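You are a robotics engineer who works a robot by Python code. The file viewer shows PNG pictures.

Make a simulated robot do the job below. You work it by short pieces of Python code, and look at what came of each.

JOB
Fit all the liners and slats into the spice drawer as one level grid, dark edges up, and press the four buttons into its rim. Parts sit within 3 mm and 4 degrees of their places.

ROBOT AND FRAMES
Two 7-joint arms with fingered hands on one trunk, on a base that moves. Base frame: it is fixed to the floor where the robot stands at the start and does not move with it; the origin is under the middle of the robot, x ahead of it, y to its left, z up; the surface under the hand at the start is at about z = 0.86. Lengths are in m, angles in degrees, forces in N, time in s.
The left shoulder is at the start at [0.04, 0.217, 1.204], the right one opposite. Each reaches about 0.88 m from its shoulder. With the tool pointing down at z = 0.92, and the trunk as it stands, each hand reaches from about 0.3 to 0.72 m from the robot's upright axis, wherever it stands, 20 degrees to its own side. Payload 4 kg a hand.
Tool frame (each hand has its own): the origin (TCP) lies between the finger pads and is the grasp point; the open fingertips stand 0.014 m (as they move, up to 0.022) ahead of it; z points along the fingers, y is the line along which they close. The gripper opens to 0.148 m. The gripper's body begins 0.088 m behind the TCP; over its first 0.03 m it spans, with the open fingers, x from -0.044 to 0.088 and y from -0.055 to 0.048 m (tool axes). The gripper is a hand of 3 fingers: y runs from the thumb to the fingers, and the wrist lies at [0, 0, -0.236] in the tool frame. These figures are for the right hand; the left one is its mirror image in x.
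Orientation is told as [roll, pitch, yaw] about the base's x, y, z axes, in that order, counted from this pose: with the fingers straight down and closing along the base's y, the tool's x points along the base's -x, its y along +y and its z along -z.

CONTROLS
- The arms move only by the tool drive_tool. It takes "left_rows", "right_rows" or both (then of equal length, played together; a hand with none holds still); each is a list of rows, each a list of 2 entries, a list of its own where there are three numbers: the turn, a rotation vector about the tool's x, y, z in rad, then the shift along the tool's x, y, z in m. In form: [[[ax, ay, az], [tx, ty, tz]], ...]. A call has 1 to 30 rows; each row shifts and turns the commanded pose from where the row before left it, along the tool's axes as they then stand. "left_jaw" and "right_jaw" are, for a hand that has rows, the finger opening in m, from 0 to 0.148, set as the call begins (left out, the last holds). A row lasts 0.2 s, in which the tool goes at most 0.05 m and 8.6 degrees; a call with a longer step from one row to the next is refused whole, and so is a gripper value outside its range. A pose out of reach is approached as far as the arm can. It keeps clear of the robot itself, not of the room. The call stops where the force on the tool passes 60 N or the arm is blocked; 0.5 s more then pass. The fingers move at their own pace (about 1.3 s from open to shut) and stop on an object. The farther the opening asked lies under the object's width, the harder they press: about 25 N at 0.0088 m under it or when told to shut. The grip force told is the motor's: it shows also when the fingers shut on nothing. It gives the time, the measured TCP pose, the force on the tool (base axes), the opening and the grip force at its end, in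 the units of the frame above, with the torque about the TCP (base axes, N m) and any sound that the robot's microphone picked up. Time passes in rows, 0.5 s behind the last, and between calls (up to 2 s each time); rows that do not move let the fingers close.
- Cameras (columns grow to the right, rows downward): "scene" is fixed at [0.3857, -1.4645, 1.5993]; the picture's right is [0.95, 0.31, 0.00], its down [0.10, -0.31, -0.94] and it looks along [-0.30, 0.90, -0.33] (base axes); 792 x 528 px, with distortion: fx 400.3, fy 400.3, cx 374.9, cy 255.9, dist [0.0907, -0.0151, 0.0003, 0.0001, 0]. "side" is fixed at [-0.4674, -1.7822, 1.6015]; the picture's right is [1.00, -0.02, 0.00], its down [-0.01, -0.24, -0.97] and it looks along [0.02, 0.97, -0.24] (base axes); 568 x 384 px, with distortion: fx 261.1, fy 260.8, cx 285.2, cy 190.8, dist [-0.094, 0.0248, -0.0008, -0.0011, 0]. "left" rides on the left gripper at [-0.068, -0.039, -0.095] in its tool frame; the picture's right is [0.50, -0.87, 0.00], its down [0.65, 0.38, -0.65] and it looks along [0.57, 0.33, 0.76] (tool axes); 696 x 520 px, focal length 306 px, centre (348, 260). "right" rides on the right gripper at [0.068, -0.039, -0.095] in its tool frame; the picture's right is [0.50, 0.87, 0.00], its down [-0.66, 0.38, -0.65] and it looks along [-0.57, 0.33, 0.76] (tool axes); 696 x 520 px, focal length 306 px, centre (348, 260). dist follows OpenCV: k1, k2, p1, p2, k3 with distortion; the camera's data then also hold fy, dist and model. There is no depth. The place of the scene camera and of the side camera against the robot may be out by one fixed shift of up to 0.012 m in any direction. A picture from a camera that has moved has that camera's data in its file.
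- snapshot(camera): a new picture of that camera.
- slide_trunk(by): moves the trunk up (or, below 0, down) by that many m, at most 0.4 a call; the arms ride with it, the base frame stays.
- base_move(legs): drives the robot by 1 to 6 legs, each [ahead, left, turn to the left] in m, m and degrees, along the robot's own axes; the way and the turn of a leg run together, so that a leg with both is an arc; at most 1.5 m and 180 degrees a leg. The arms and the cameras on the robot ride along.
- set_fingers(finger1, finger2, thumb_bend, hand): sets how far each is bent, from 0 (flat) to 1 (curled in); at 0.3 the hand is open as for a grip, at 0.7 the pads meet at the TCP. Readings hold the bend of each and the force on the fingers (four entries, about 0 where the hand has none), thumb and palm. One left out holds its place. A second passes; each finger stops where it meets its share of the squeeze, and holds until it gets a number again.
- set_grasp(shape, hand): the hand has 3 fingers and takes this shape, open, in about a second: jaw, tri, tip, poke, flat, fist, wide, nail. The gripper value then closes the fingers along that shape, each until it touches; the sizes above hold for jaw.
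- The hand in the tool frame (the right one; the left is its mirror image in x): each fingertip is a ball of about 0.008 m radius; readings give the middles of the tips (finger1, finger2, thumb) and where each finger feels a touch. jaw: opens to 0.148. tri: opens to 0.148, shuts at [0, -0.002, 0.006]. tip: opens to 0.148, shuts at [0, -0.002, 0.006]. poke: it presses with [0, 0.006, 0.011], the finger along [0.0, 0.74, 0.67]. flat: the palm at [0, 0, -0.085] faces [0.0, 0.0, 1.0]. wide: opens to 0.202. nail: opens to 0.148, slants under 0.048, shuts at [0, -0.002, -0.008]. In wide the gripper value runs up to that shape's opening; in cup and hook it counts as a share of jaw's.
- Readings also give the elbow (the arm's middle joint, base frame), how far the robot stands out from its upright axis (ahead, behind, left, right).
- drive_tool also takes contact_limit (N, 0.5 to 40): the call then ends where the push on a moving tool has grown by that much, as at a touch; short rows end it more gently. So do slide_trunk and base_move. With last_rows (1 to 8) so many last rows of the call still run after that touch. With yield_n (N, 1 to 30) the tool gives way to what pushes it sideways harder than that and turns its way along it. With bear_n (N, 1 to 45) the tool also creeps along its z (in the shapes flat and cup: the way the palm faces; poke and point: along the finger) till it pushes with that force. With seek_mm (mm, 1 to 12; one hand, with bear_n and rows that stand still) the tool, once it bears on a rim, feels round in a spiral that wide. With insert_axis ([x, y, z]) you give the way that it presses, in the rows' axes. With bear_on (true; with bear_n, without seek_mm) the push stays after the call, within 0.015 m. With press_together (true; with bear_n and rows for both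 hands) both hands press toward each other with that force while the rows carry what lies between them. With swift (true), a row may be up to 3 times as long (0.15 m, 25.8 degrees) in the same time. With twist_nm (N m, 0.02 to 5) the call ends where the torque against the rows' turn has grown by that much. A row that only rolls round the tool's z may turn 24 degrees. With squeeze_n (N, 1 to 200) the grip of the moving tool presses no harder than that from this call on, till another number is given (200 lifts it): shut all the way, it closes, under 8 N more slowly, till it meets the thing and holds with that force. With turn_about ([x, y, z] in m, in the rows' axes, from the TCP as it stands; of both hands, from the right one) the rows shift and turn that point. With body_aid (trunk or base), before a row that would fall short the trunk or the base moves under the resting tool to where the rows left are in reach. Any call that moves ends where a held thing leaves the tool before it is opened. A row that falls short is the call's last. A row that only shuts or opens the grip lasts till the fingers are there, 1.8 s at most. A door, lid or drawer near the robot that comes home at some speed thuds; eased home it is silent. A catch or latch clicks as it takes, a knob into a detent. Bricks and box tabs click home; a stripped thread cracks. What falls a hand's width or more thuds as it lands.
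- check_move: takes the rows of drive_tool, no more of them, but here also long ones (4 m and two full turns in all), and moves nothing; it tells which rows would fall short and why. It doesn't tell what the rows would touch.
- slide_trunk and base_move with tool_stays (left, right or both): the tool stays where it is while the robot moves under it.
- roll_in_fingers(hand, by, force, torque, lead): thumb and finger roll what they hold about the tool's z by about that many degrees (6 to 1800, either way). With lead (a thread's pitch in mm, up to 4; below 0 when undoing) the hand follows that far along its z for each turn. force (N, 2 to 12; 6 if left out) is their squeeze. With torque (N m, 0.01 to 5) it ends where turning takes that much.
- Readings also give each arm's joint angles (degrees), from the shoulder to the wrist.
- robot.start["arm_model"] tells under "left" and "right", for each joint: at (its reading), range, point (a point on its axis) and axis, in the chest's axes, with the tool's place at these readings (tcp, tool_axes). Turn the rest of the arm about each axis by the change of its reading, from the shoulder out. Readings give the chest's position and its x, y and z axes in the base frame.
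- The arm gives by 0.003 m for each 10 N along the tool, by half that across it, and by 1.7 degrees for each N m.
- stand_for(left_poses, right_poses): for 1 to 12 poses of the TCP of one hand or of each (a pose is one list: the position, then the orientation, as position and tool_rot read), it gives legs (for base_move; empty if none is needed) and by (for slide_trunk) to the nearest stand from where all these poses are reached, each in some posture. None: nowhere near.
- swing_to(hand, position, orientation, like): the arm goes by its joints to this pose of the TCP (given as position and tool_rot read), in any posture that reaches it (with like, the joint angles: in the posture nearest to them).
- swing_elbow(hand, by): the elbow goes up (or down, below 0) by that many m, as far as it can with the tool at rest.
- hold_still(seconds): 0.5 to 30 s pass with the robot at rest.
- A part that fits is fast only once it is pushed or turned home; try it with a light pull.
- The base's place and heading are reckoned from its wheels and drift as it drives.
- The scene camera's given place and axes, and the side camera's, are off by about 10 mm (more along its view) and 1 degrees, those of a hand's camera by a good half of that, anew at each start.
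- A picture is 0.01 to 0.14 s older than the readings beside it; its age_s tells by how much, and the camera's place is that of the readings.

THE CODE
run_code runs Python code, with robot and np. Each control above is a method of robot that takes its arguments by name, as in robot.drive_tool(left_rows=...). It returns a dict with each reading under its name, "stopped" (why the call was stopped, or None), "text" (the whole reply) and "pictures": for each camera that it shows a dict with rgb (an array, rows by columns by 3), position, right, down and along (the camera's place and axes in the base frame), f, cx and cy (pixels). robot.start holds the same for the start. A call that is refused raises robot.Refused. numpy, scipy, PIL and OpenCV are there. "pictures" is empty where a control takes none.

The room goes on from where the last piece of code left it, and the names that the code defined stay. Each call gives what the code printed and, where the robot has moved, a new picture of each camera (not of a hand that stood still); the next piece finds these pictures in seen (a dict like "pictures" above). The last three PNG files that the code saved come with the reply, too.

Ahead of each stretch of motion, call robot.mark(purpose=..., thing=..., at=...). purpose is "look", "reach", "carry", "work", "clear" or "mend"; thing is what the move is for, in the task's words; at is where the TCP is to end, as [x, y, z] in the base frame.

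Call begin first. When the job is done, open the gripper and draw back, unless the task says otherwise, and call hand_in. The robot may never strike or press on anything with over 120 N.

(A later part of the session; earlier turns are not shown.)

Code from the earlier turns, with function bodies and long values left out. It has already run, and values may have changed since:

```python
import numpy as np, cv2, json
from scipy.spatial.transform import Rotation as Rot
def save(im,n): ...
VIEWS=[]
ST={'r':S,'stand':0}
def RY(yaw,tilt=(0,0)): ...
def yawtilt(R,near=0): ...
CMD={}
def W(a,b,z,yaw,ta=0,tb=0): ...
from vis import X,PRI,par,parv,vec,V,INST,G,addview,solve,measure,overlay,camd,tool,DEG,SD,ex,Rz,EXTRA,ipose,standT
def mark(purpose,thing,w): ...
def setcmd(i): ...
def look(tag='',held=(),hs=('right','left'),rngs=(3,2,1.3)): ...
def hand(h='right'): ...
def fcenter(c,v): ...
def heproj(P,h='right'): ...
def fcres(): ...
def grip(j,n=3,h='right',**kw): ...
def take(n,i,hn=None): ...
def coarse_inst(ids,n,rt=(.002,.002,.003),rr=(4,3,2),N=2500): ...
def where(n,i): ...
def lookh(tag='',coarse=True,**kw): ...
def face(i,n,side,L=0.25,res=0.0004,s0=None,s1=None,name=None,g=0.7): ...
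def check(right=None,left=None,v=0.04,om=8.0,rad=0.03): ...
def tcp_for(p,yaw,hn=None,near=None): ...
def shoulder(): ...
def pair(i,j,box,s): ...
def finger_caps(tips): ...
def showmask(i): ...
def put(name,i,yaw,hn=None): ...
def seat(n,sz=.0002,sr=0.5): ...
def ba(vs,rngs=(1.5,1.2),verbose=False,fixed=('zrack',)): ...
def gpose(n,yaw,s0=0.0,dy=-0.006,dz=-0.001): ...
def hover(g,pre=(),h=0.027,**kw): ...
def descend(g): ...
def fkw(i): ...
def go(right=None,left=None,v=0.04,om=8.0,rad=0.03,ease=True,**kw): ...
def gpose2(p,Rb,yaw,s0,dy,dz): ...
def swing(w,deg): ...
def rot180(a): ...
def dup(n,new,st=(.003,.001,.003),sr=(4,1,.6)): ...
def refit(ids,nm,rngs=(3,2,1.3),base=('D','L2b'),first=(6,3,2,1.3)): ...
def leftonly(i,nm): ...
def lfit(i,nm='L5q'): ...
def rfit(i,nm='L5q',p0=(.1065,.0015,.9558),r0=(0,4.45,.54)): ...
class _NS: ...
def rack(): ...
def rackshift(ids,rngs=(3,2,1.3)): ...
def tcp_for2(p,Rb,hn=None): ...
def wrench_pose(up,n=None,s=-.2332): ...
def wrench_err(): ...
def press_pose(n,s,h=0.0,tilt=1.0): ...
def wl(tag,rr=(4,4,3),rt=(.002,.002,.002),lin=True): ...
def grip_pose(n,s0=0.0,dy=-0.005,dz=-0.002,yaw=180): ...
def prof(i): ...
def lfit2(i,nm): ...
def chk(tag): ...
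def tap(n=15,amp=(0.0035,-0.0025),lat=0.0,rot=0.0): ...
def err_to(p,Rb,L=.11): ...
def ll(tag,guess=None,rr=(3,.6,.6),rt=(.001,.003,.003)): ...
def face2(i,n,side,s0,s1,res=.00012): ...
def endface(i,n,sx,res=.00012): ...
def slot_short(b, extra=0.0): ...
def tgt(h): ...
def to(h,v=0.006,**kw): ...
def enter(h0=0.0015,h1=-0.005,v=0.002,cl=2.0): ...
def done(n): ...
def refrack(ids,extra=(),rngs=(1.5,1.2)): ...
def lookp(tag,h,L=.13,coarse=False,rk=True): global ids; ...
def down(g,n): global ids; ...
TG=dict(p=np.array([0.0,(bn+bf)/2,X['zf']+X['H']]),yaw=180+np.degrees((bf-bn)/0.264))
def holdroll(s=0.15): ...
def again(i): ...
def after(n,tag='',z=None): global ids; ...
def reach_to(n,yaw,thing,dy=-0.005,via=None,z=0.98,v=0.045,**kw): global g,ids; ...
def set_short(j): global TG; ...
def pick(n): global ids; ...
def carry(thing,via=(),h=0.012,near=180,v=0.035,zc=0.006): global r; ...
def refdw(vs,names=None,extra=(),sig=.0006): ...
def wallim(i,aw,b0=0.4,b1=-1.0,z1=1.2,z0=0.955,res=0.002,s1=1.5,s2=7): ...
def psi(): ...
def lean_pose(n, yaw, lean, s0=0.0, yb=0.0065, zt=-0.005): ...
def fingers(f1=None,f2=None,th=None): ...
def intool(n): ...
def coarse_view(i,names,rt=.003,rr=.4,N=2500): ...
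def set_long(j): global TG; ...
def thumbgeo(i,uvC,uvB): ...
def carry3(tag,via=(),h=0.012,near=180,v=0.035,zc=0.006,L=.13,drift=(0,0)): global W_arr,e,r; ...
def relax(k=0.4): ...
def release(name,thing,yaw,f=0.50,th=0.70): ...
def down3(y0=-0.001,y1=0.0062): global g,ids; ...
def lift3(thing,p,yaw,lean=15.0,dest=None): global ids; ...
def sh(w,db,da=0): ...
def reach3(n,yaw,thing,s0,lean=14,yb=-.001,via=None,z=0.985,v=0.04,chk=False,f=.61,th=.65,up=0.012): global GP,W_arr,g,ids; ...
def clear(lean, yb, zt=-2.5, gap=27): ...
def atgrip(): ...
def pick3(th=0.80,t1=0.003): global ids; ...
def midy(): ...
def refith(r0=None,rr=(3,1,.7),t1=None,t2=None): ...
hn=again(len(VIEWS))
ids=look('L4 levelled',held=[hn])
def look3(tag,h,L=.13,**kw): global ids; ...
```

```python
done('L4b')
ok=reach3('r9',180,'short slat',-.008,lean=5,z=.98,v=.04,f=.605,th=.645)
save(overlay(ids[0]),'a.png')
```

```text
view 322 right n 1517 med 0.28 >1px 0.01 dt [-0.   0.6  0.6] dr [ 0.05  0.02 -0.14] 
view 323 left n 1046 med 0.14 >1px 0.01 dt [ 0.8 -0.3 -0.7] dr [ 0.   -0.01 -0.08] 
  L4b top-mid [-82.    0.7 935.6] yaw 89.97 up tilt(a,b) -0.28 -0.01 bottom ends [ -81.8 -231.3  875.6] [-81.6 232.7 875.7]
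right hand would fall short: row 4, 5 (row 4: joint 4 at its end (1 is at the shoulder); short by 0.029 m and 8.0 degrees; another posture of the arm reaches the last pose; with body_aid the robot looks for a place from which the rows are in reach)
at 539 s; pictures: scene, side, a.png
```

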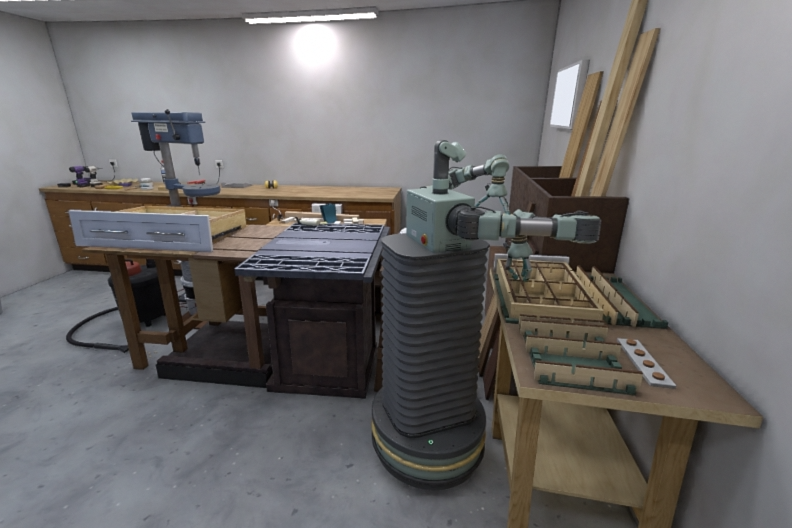

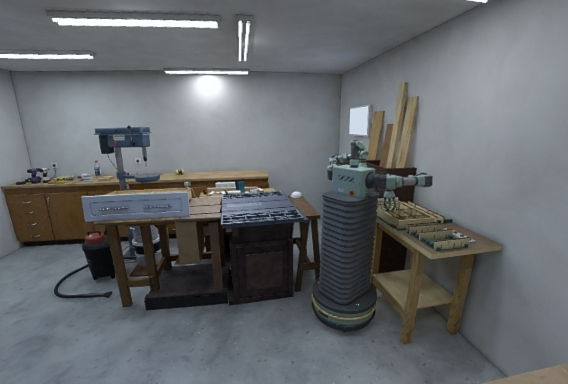

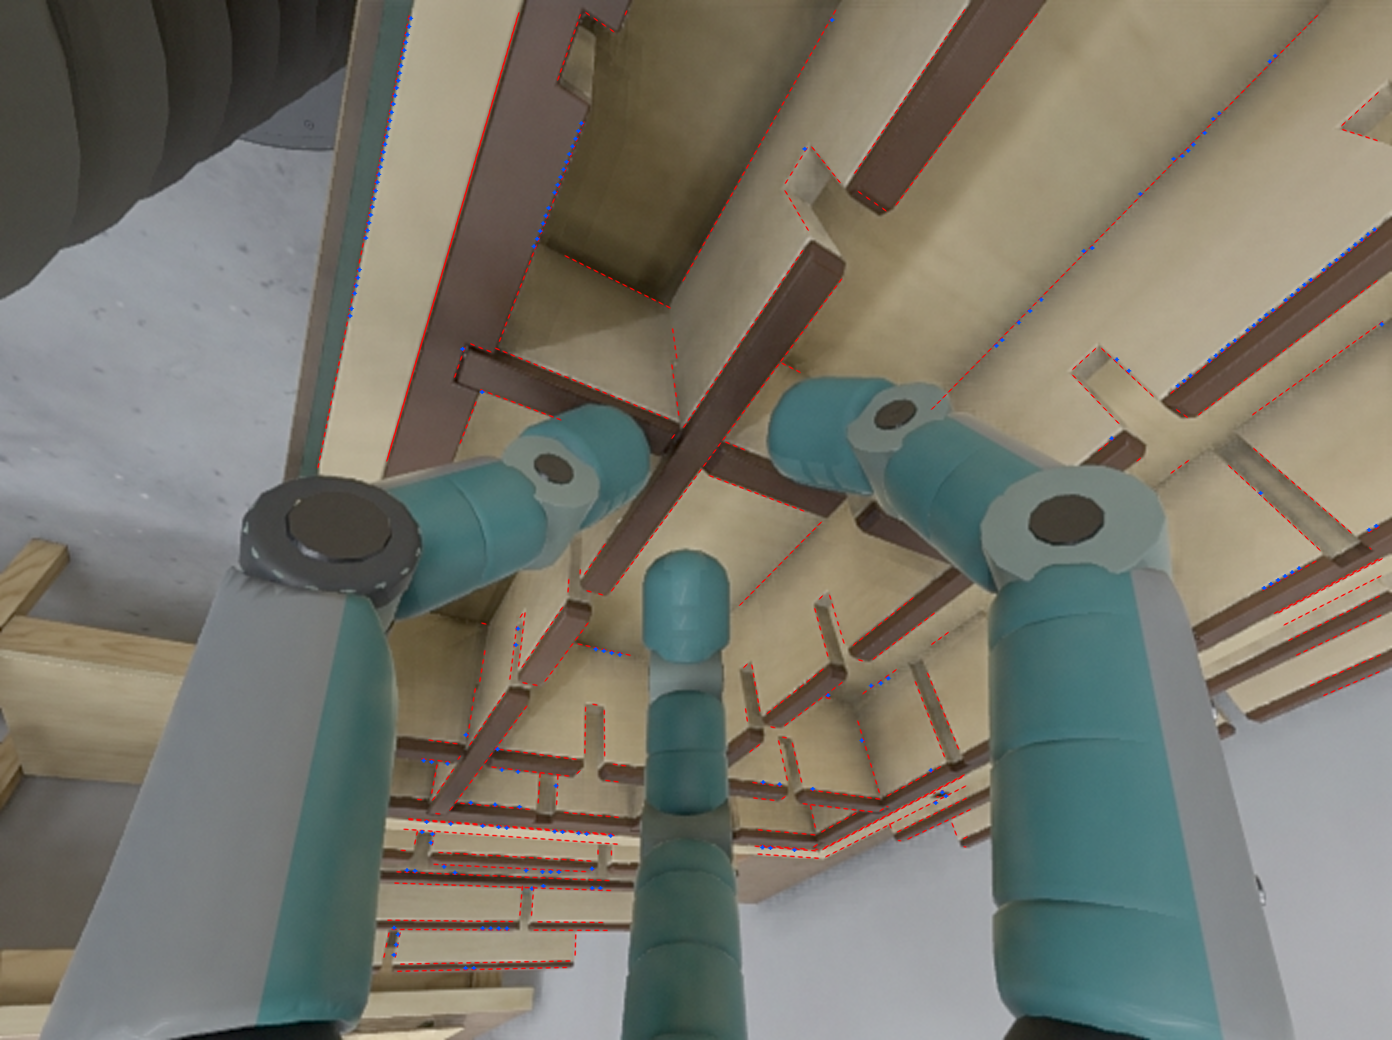

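```python
ok=reach3('r9',180,'short slat',-.008,lean=5,z=.98,v=.04,f=.605,th=.645,via=[W(-.012,-.14,.982,232,0,-2)])
if ok: save(overlay(ids[0]),'a.png')
```

```text
every row is in reach
t=542.1 right cmd [-0.0075 -0.3202  0.9536] [180.  -5.   0.] err [-1.9 -0.7 -3.7 -0.1  0.5  0.4] F [-0.5 -1.   0.2] T [-0.03  0.01  0.  ] w 0.0231 g 0.1 q [  87   99  -93  134 -130  109  -60]
   ['stops so far: 1, the hardest at 65 N']
view 324 right n 734 med 0.44 >1px 0.19 dt [-1.1  0.1 -0. ] dr [-0.03  0.17 -0.14] 
view 325 left n 1378 med 0.15 >1px 0.02 dt [ 0.5 -0.3  0.1] dr [ 0.08 -0.06  0.  ] 
  right at [-0.0107 -0.3211  0.9508] [179.8   -4.63   0.54] moved est by [-3.1 -0.8 -2.8] [-0.2   0.37  0.54]
  left at [-0.1684  0.36    1.1301] [145.96  -0.16  -0.15] moved est by [ 1.2 -1.1  0. ] [-0.    0.04  0.07]
view 324 right n 848 med 0.19 >1px 0.07 dt [-0.8 -0.4  0.7] dr [ 0.06 -0.02 -0.16] 
view 325 left n 1369 med 0.14 >1px 0.01 dt [ 0.5 -0.2 -0. ] dr [ 0.06 -0.06  0.  ] 
  right at [-0.0104 -0.3215  0.9515] [179.78  -4.54   0.35] moved est by [ 0.3 -0.4  0.7] [-0.03  0.09 -0.19]
  r9 top-mid [   0.9 -319.8  929. ] yaw -0.09 up tilt(a,b) -0.01 -0.17 bottom ends [-131.1 -319.4  869. ] [ 132.9 -319.8  869. ]
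board in tool [11.5 -3.5 22.2] tips in board frame [[12.0, -14.8, 18.0], [-34.3, -15.7, 17.2], [-11.4, 14.3, 16.0]]
at 542 s; pictures: scene, right, side, a.png
```

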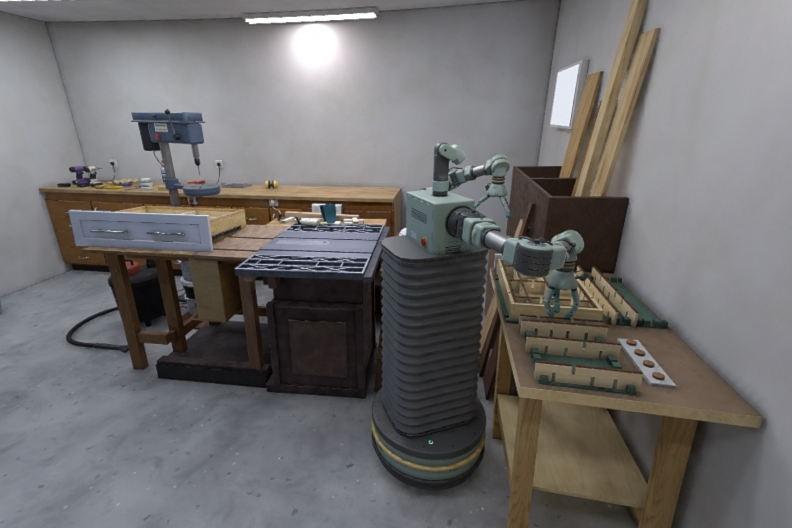

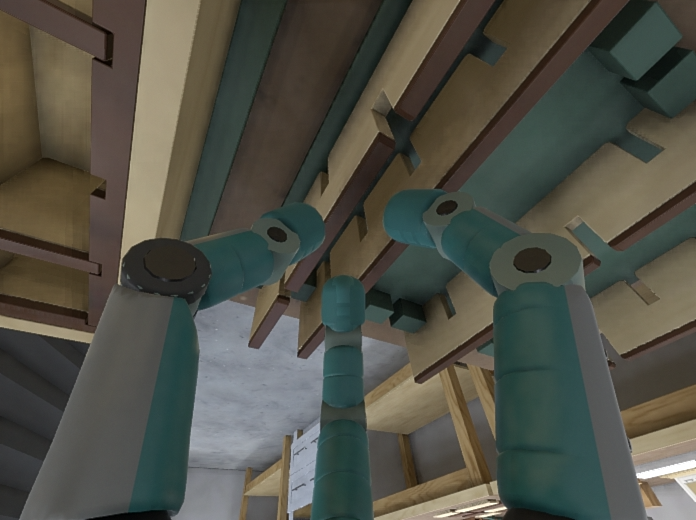

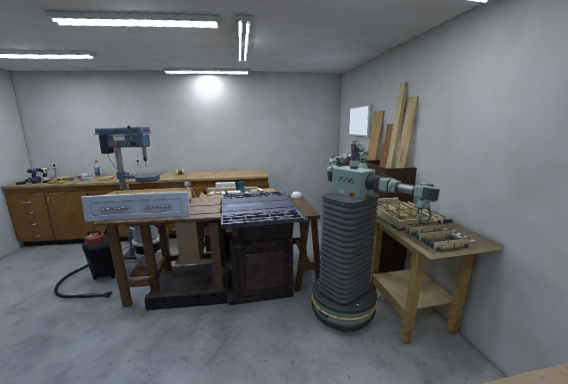

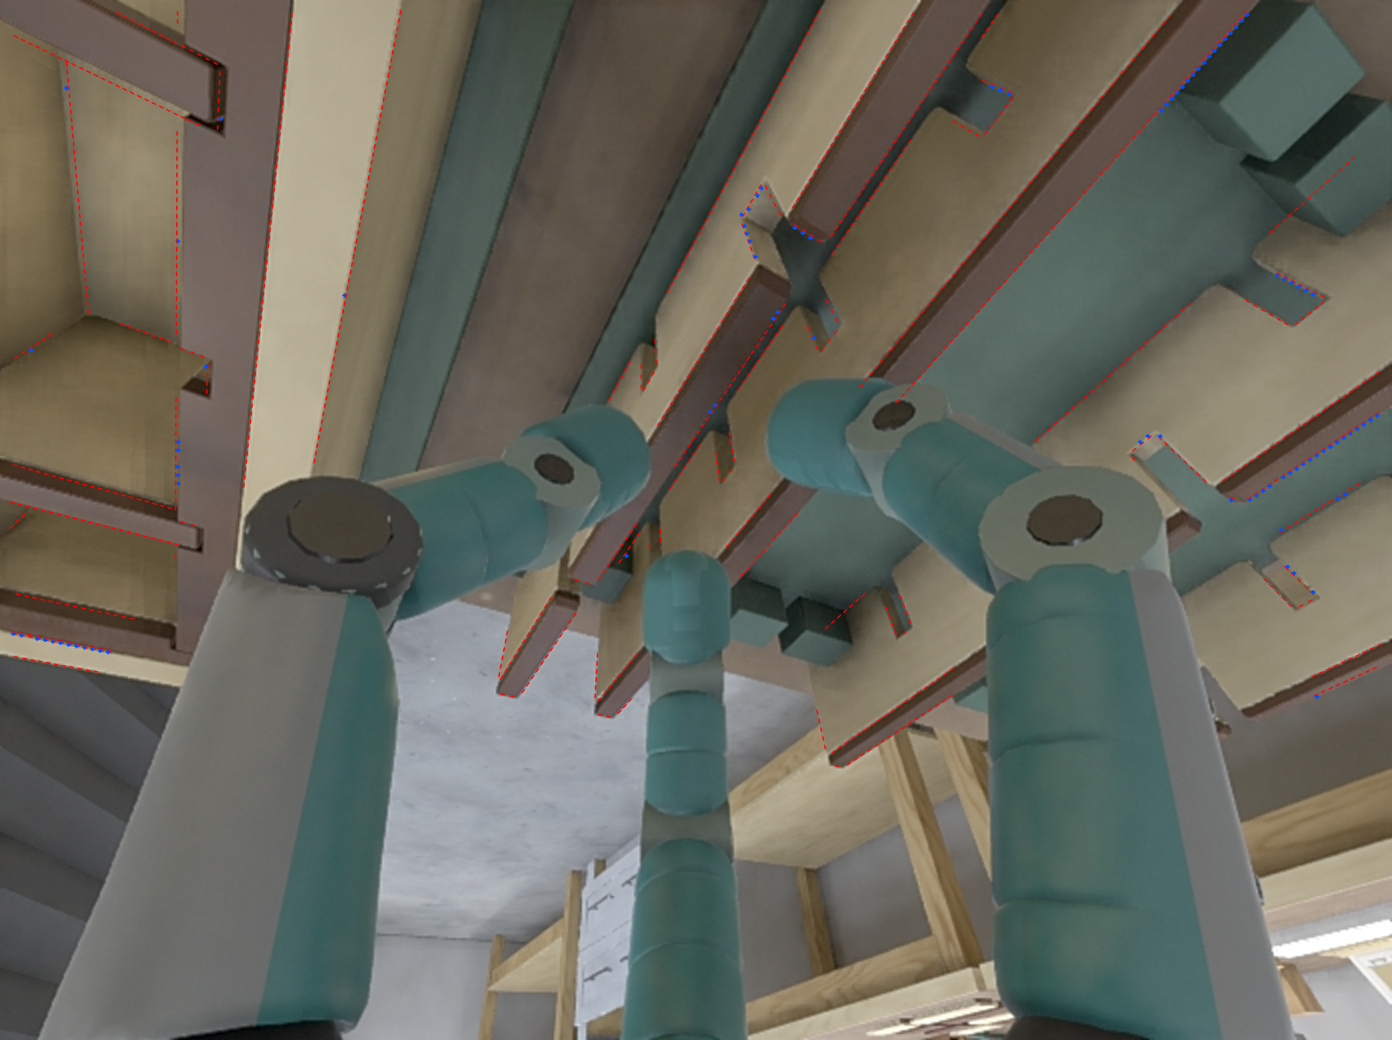

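```python
a=W(-.008,-.319,1.012,180,-9,0); m=W(0,-.19,1.012,90,0,9); b=W(.008,-.068,1.006,0,9,0); c=b.copy(); c[2]=.952
print(yawtilt(RY(0)@Rot.from_rotvec([-9*DEG,0,0]).as_matrix(),0),yawtilt(RY(90)@Rot.from_rotvec([-9*DEG,0,0]).as_matrix(),90))
r=check(right=[a,m,b,c])
if 'every row is in reach' in r['text']:
    down3(y0=-0.001,y1=0.001)
    save(overlay(ids[0]),'a.png')
```

```text
(np.float64(0.0), array([9., 0.])) (np.float64(89.99999999999999), array([0., 9.]))
every row is in reach
t=544.7 right cmd [-0.0071 -0.319   0.9264] [180.  -5.   0.] err [ 0.9  0.2 -0.8 -0.2  0.1 -0.2] F [ 0.5 -0.3 -0.5] T [ 0.02 -0.02 -0.04] w 0.0231 g 0.0 q [  84   98  -96  133 -132  103  -56]
   ['stops so far: 1, the hardest at 65 N']
view 326 right n 445 med 0.37 >1px 0.08 dt [-0.3  0.4  0. ] dr [-0.01 -0.09 -0.03] 
view 327 left n 1332 med 0.15 >1px 0.03 dt [ 0.4 -0.3 -0. ] dr [ 0.05 -0.06 -0.  ] 
  right at [-0.0071 -0.3194  0.926 ] [179.84  -4.88  -0.18] moved est by [ 0.  -0.4 -0.5] [-0.16  0.12 -0.18]
  left at [-0.1687  0.3598  1.1301] [145.96  -0.17  -0.19] moved est by [-0.4 -0.2  0. ] [-0.   -0.01 -0.03]
  coarse r9 [ 0.1 -0.4 -0.2] [-0.11 -0.    0.07] score 0.72
view 326 right n 819 med 0.20 >1px 0.08 dt [-0.5  0.5  0.1] dr [-0.03 -0.17  0.02] 
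view 327 left n 1369 med 0.15 >1px 0.03 dt [ 0.4 -0.3 -0. ] dr [ 0.05 -0.06 -0.  ] 
  right at [-0.0073 -0.3193  0.926 ] [179.9   -4.9   -0.27] moved est by [-0.2  0.2  0.1] [ 0.05 -0.01 -0.08]
  r9 top-mid [   1.  -319.9  929.1] yaw 0.05 up tilt(a,b) -0.05 -0.09 bottom ends [-130.9 -319.9  869. ] [ 133.1 -319.7  869.2]
board in tool [ 8.3  0.9 -3. ] tips in board frame [[15.1, -12.6, -7.3], [-31.2, -13.5, -8.6], [-8.3, 16.6, -9.7]]
  tips [[23.4, 12.7, 5.4], [-22.9, 13.6, 6.6], [-0.1, -16.5, 5.2]] ff [0.0, 0.1, 0.0, 0.1, 0.0, 0.1] w 0.0231 g 0.0 []
at 545 s; pictures: scene, right, side, a.png
```

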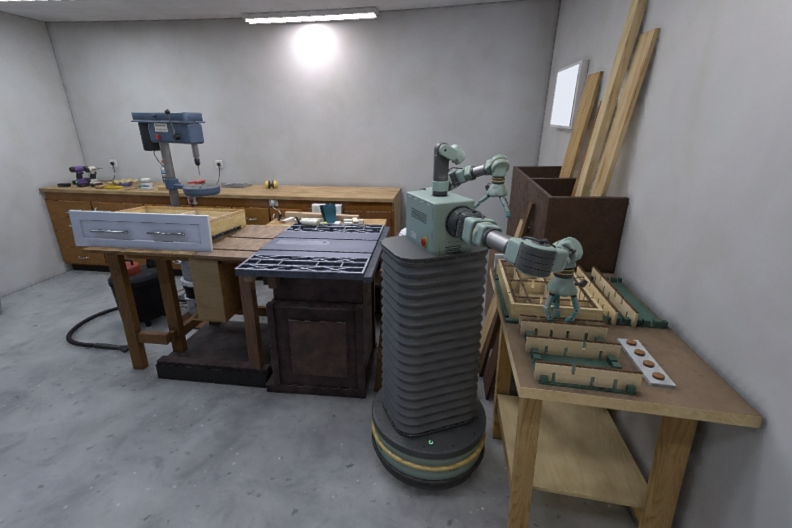

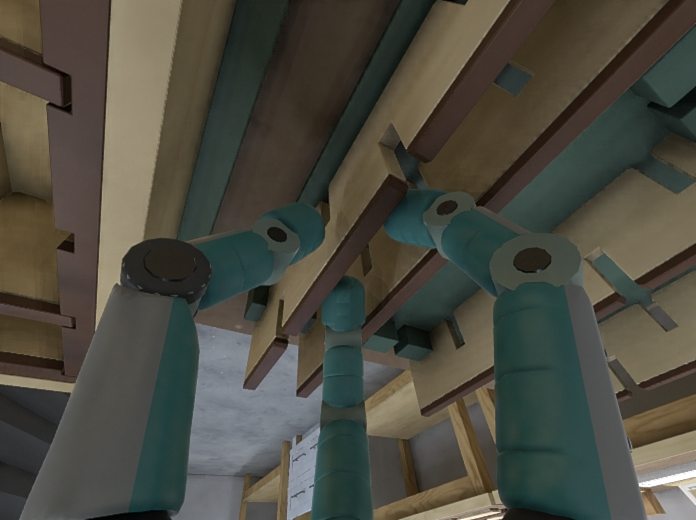

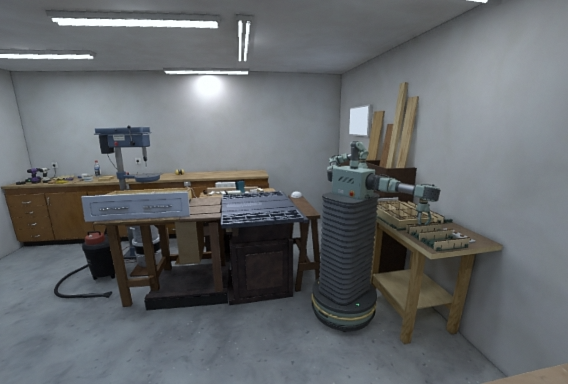

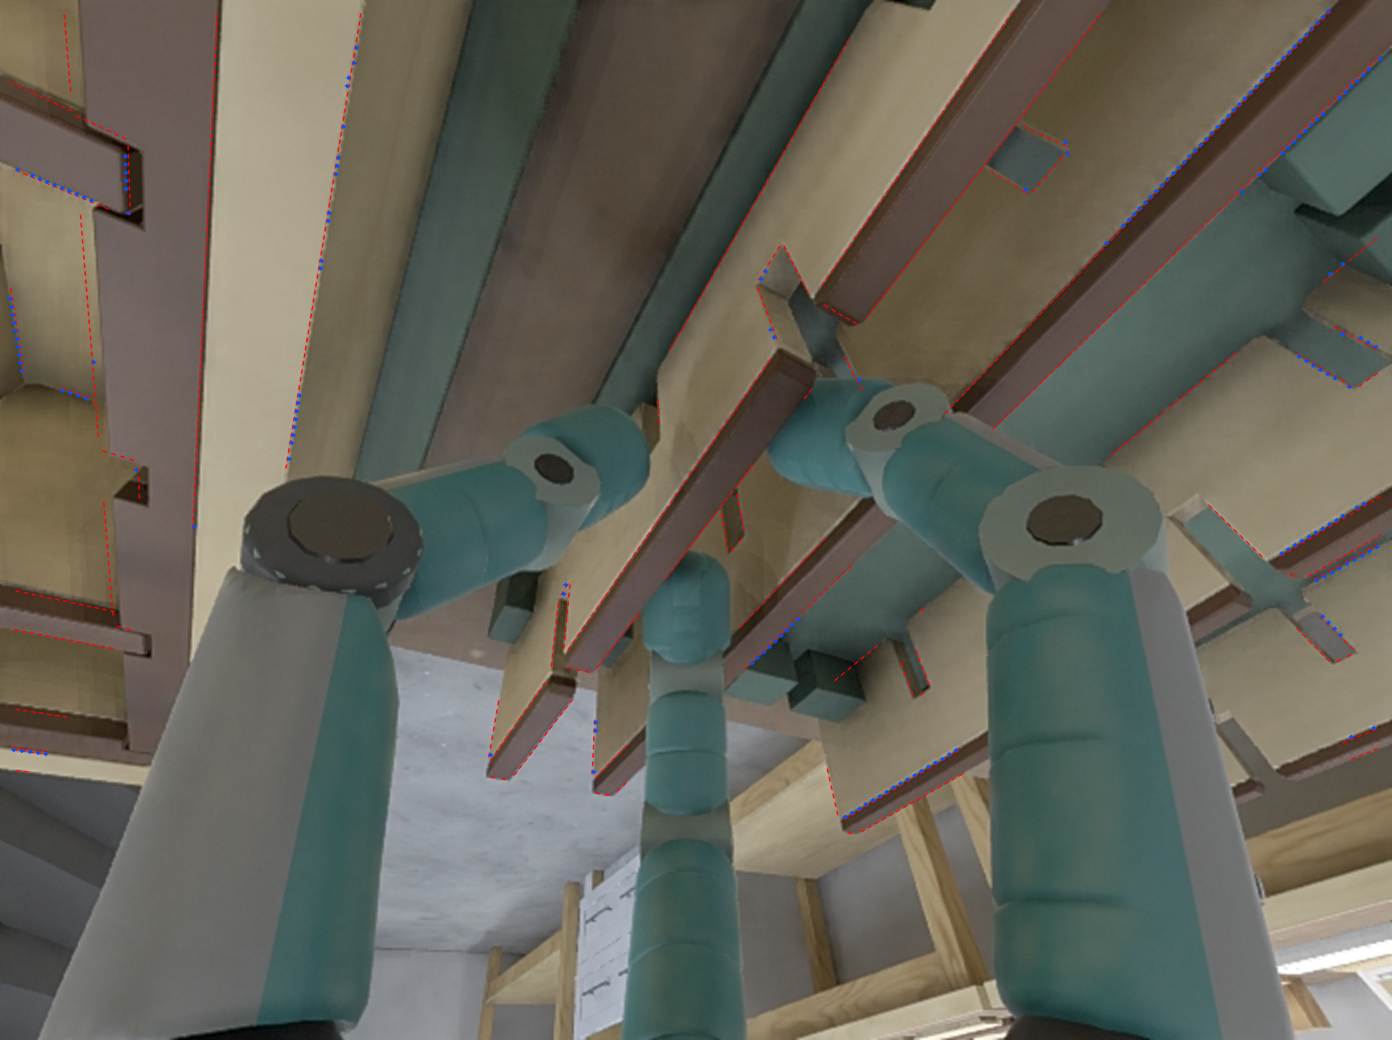

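```python
refdw([324,325,326,327],names=['s3b','L6b','L4b'],sig=.0008)
def pick3(th=0.74,dr=4):
    global ids
    n=GP['n']; hn=take(n,ids[0],INST[n]['base']+'h%d'%ids[0]); ST['roll']=None
    r=fingers(th=th)
    hn=again(len(VIEWS)); ids=look(n+' gripped',held=[hn])
    # roll guess: the top edge is pushed toward the fingers, the foot stays in the slot
    dy=midy()-X[hn+'.t1']; sg=np.sign(INST[hn]['R'][0,0])
    r0=X[hn+'.r0']/DEG+sg*np.degrees(dy/.055); print('roll guess',r0)
    refith(r0=r0,rr=(2.5,1,.7)); ST['ids']=ids
pick3(.745)
save(overlay(ids[0],(180,0,620,460),2.5),'a.png')
```

```text
view 324 right n 855 med 0.21 >1px 0.05 dt [-1.1 -0.5  0.6] dr [ 0.06 -0.06 -0.1 ] 
view 325 left n 1367 med 0.14 >1px 0.01 dt [ 0.4 -0.2 -0. ] dr [ 0.05 -0.06  0.  ] 
view 326 right n 817 med 0.20 >1px 0.03 dt [-0.4  0.5  0.1] dr [-0.04 -0.15  0.01] 
view 327 left n 1346 med 0.14 >1px 0.01 dt [ 0.3 -0.3 -0.1] dr [ 0.05 -0.06  0.  ] 
  s3b [  -1.4  -232.83  935.7 ] [0.2  0.01 0.36] change [-1.09  0.1   0.1 ] [-1.46  0.01  0.2 ] sd [np.float64(0.08), np.float64(0.06)]
  L6b [ 15.66   1.3  935.52] [ 0.29  0.   -0.09] change [ 0.09  0.45 -0.06] [ 1.27 -0.    0.06] sd [np.float64(0.09), np.float64(0.22)]
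  L4b [-81.99   0.97 935.62] [0.06 0.02 0.01] change [ 0.04  0.27 -0.02] [0.34 0.02 0.04] sd [np.float64(0.08), np.float64(0.27)]
t=546.7 None bend [0.59, 0.59, 0.7] fingers F [0.6 2.1 0.4] T [ 0.03 -0.02  0.02]
  tips [[22.7, 14.7, 6.4], [-22.8, 15.6, 5.8], [0.0, -3.7, 3.8]] ff [7.6, 7.7, 0.0, 0.0, 17.3, 0.0] w 0.0145 g 16.4 [('right_touch', [[0.0237, 0.009, 0.0057], [-0.0235, 0.0105, 0.0051], [-0.0001, 0.0013, 0.0055]])]
view 328 right n 626 med 0.43 >1px 0.09 dt [-0.7 -0.5  0.3] dr [ 0.18 -0.01 -0.12] 
view 329 left n 1314 med 0.15 >1px 0.02 dt [ 0.2  0.4 -0.2] dr [ 0.07 -0.02  0.01] 
  right at [-0.0061 -0.3181  0.9265] [179.71  -4.78  -0.25] moved est by [1.1 1.2 0.5] [-0.18  0.11  0.02]
  left at [-0.1691  0.3602  1.13  ] [145.97  -0.2   -0.21] moved est by [-0.4  0.3 -0.1] [ 0.01 -0.02 -0.03]
roll guess 5.044476895431845
  coarse s9h328 [-0.3 -0.3  0.3] [-0.   -0.1   0.02] score 0.69
view 328 right n 843 med 0.26 >1px 0.03 dt [-0.9 -0.5  0.3] dr [ 0.22 -0.08 -0.07] 
view 329 left n 1323 med 0.15 >1px 0.01 dt [ 0.2  0.4 -0.2] dr [ 0.06 -0.02  0.02] 
  right at [-0.0064 -0.3182  0.9265] [179.76  -4.74  -0.32] moved est by [-0.3 -0.1  0. ] [ 0.04  0.04 -0.07]
s9h328.t0=8.10(0.05)  s9h328.t1=6.32(0.04)  s9h328.t2=-2.58(0.09)  s9h328.r0=5.21(0.06)  s9h328.r1=0.25(0.05)  s9h328.r2=-0.08(0.03)
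  s9h328 top-mid [   1.7 -324.3  929.7] yaw -0.14 up tilt(a,b) 0.12 -5.46 bottom ends [-130.4 -318.2  870.2] [ 133.6 -318.9  869.6]
board in tool [ 8.1  6.3 -2.6] tips in board frame [[14.7, -9.9, -7.2], [-30.9, -10.6, -6.9], [-8.0, 8.7, -8.1]]
  pts {'right': 253, 'left': 41}
at 547 s; pictures: scene, right, side, a.png
```

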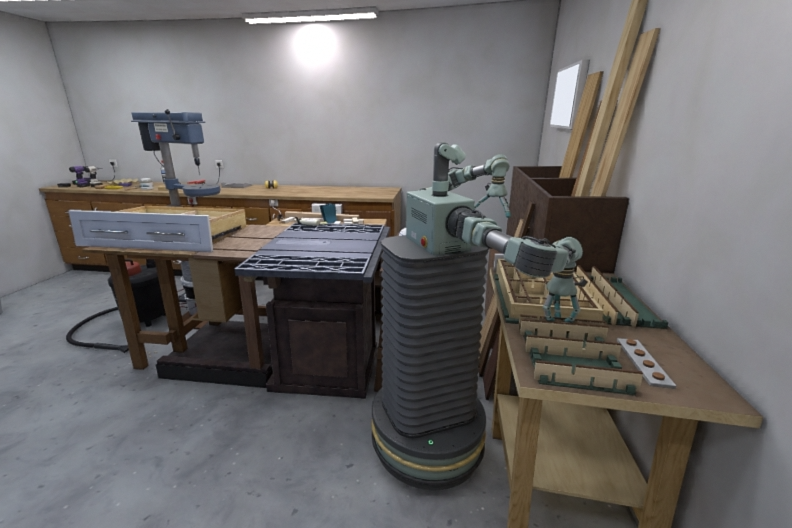

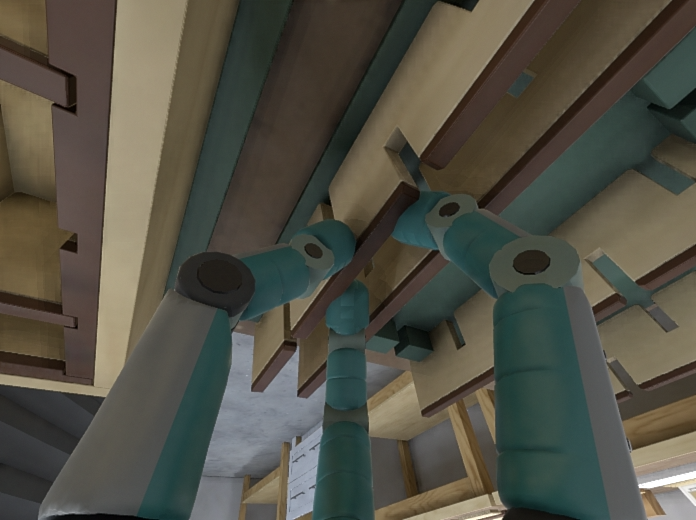

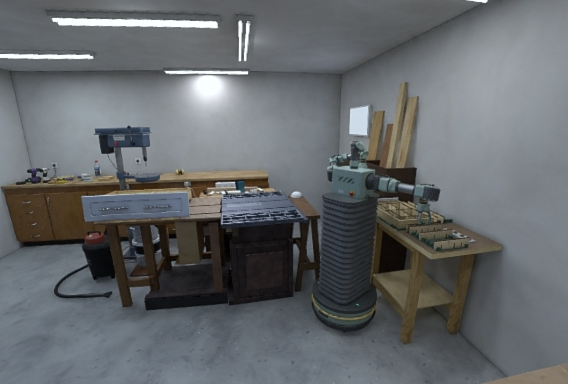

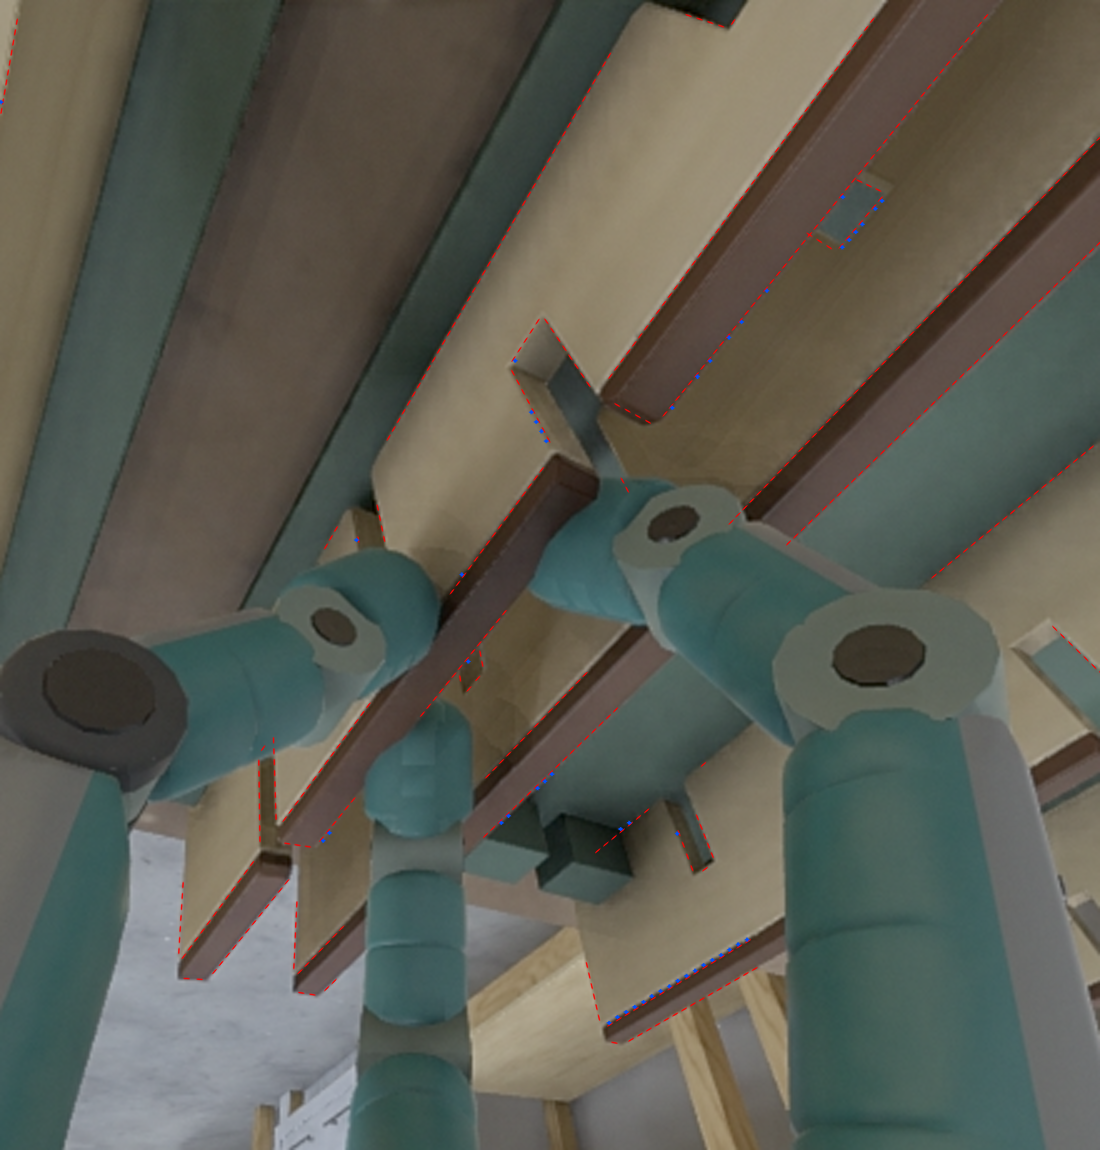

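```python
set_short(2)
dest=tcp_for(tgt(-.04),TG['yaw'],near=0); print(dest)
ok=lift3('short slat',[.0006,-.3195,.929],0,lean=10.0,dest=dest[:3])
hn=again(len(VIEWS)); ids=look('r9 lifted',held=[hn]); refith(rr=(3,1,.7)); ST['ids']=ids
save(overlay(ids[0]),'a.png'); save(overlay(326,(0,0,200,420),4),'b.png')
```

```text
target {'p': array([-0.0002, -0.0672,  0.9355]), 'yaw': np.float64(179.96507355372992)} -0.06708768247379711 -0.06725105031135738
[ 0.0079 -0.0729  0.9522 -0.1204 10.2112  0.4563]
t=549.1 right cmd [-0.0064 -0.3137  0.9545] [179.91 -10.    -0.46] err [-0.2 -1.5 -1.1  0.2 -0.2 -0.2] F [ 0.1  0.8 -0.8] T [0.02 0.01 0.01] w 0.0146 g 16.3 q [  85   94  -91  136 -137  117  -58]
   ['stops so far: 1, the hardest at 65 N']
  tips [[23.4, 15.2, 5.6], [-22.8, 15.6, 5.8], [0.0, -3.7, 3.8]] ff [8.0, 8.1, 0.1, 0.1, 15.9, 0.1] w 0.0146 g 16.3 [('right_touch', [[0.0237, 0.0103, 0.0048], [-0.0232, 0.0097, 0.0055], [-0.0006, 0.0019, 0.0049]])]
view 330 right n 719 med 0.34 >1px 0.09 dt [-0.2  0.3  0.5] dr [ 0.02 -0.03 -0.16] 
view 331 left n 1291 med 0.15 >1px 0.03 dt [ 0.2  0.4 -0.1] dr [ 0.07 -0.02  0.01] 
  right at [-0.007  -0.3136  0.9541] [179.89 -10.17  -0.55] moved est by [-0.7  0.1 -0.3] [-0.02 -0.17 -0.09]
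  left at [-0.1688  0.3598  1.13  ] [145.96  -0.18  -0.2 ] moved est by [ 0.3 -0.3  0. ] [-0.01  0.02  0.01]
  coarse s9h330 [-0.2 -0.2  0.3] [-2.57 -0.73 -0.11] score 0.74
view 330 right n 955 med 0.25 >1px 0.03 dt [-0.2  0.4  0.5] dr [-0.   -0.05 -0.16] 
view 331 left n 1319 med 0.15 >1px 0.01 dt [ 0.2  0.4 -0.2] dr [ 0.07 -0.02  0.02] 
  right at [-0.0071 -0.3135  0.9542] [179.9  -10.19  -0.57] moved est by [-0.   0.1  0.1] [ 0.   -0.02 -0.02]
s9h330.t0=8.10(0.05)  s9h330.t1=6.15(0.04)  s9h330.t2=-2.63(0.09)  s9h330.r0=2.35(0.06)  s9h330.r1=-0.37(0.05)  s9h330.r2=-0.16(0.03)
  s9h330 top-mid [   1.  -319.1  958. ] yaw -0.05 up tilt(a,b) -0.73 2.84 bottom ends [-130.2 -322.   896.3] [ 133.7 -322.2  899.7]
board in tool [ 8.1  6.2 -2.6] tips in board frame [[15.3, -10.0, -7.0], [-30.9, -10.5, -7.1], [-8.1, 8.9, -7.6]]
  pts {'right': 258, 'left': 45}
at 549 s; pictures: scene, right, side, a.png, b.png
```

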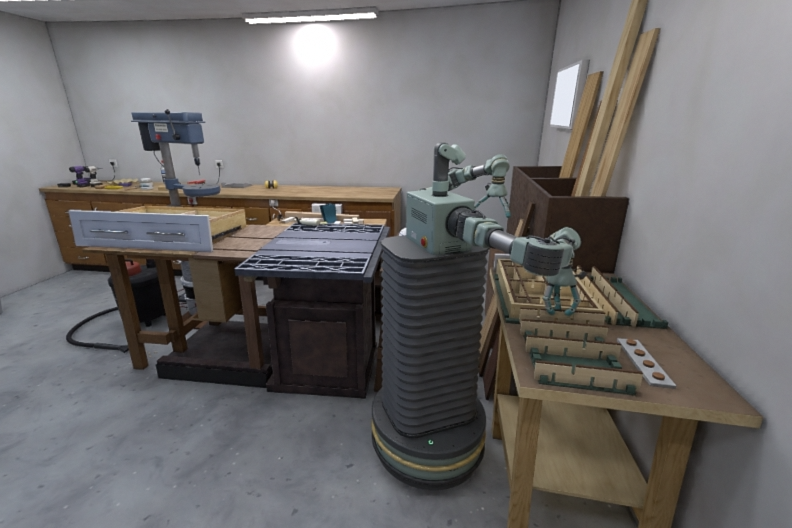

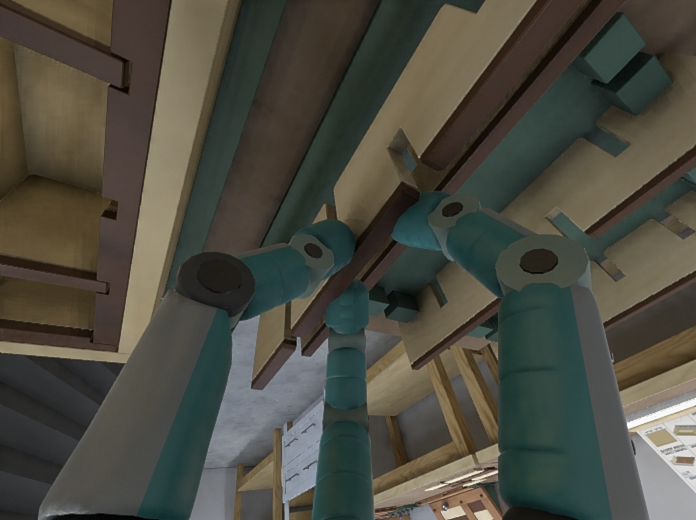

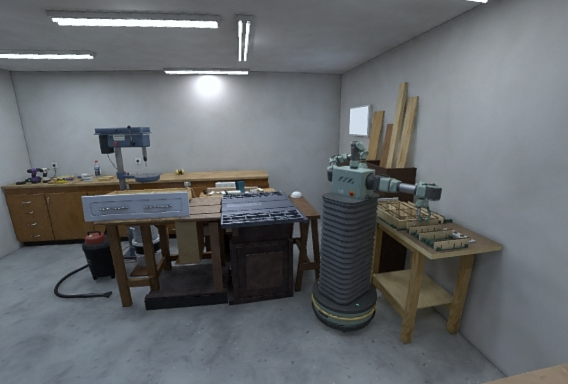

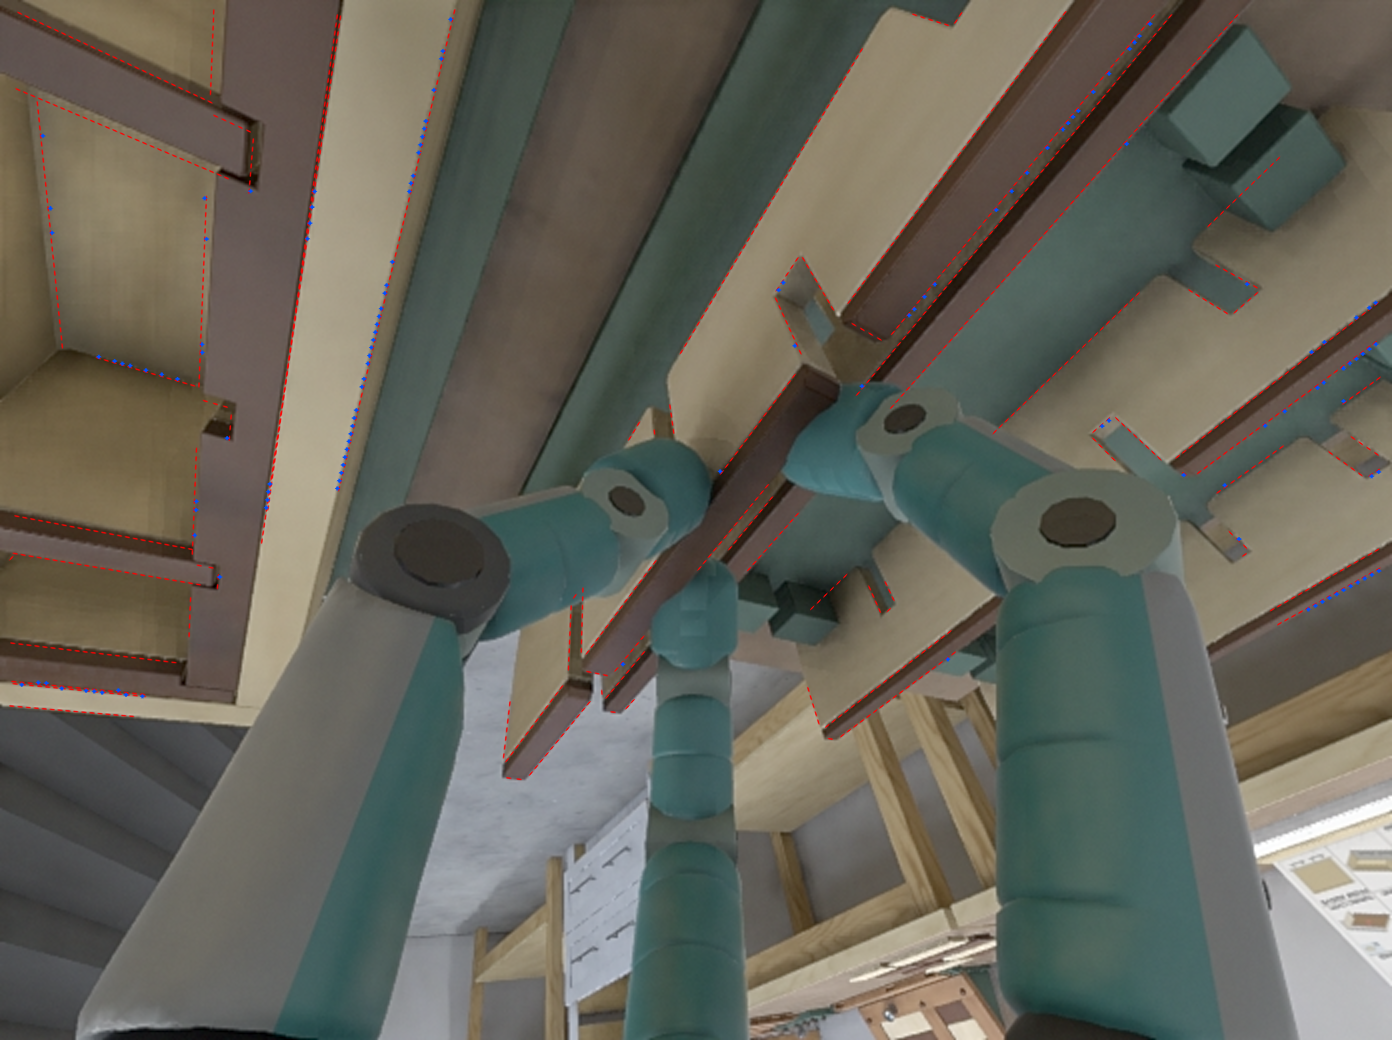

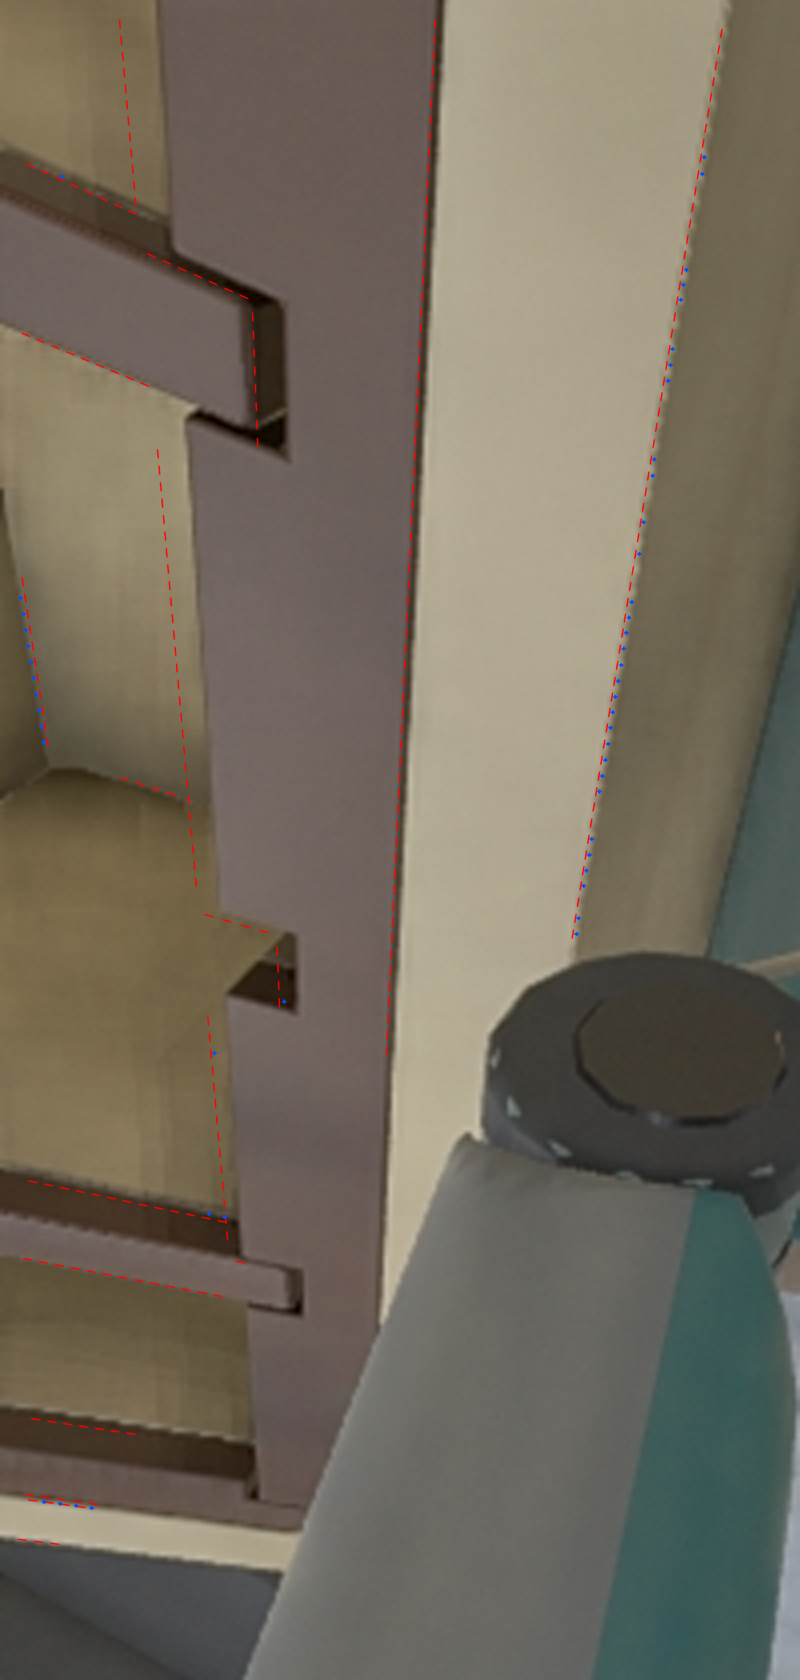

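```python
X['s3b.t0']=-.0005; X['s3b.t1']=-.2341; X['s3b.r0']=0; X['s3b.r2']=0.05*DEG
refdw([324,325,326,327,328,329,330,331],names=['s3b','L6b','L4b'],extra=[ST['held']],sig=.0006)
save(overlay(326,(0,0,200,420),3),'b.png')
setcmd(ids[0])
w=tcp_for(tgt(.012),TG['yaw'],near=0); print(w)
m=tcp_for([0.012,-.19,tgt(.018)[2]],90,near=90); print(m)
u=CMD['right'].copy(); u[2]=w[2]+.006; w2=tcp_for(tgt(-.041),TG['yaw'],near=0)
r=check(right=[u,m,w,w2])
```

```text
view 324 right n 910 med 0.23 >1px 0.03 dt [-1.3 -0.5  0.6] dr [ 0.06 -0.11 -0.06] 
view 325 left n 1368 med 0.14 >1px 0.01 dt [ 0.4 -0.2 -0.1] dr [ 0.05 -0.07  0.01] 
view 326 right n 886 med 0.28 >1px 0.05 dt [-0.3  0.7  0.3] dr [-0.01 -0.17 -0.01] 
view 327 left n 1346 med 0.14 >1px 0.01 dt [ 0.3 -0.3 -0.1] dr [ 0.04 -0.06  0.  ] 
view 328 right n 881 med 0.30 >1px 0.04 dt [-1.  -0.6  0.2] dr [ 0.19 -0.07 -0.05] 
view 329 left n 1336 med 0.14 >1px 0.01 dt [ 0.2  0.4 -0.2] dr [ 0.06 -0.02  0.02] 
view 330 right n 954 med 0.22 >1px 0.02 dt [-0.4  0.3  0.4] dr [-0.03 -0.05 -0.11] 
view 331 left n 1318 med 0.14 >1px 0.01 dt [ 0.2  0.4 -0.2] dr [ 0.06 -0.02  0.02] 
  s3b [  -0.87 -233.84  935.48] [-0.3   0.   -0.01] change [-0.37  0.26 -0.22] [-0.3  -0.01 -0.06] sd [np.float64(0.07), np.float64(0.03)]
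  L6b [ 15.64   1.36 935.54] [ 0.32  0.   -0.09] change [-0.02  0.06  0.03] [ 0.03 -0.    0.  ] sd [np.float64(0.08), np.float64(0.17)]
  L4b [-81.93   1.03 935.6 ] [0.07 0.   0.03] change [ 0.06  0.06 -0.03] [ 0.01 -0.01  0.02] sd [np.float64(0.06), np.float64(0.2)]
  right at [-0.0072 -0.3137  0.9541] [179.94 -10.22  -0.58] moved est by [-0.1 -0.1 -0.1] [ 0.04 -0.03 -0.01]
[ 0.0079 -0.0729  1.0046 -0.0052  7.3498 -0.1227]
[  0.0062  -0.1981   1.0106 -89.9703  -0.1182  -7.3498]
right hand would fall short: row 18 (row 18: joint 5, 6, 7 at its end (1 is at the shoulder); short by 0.014 m and 1.0 degrees; another posture of the arm reaches the last pose; with body_aid the robot looks for a place from which the rows are in reach)
at 549 s; pictures: scene, side, b.png
```

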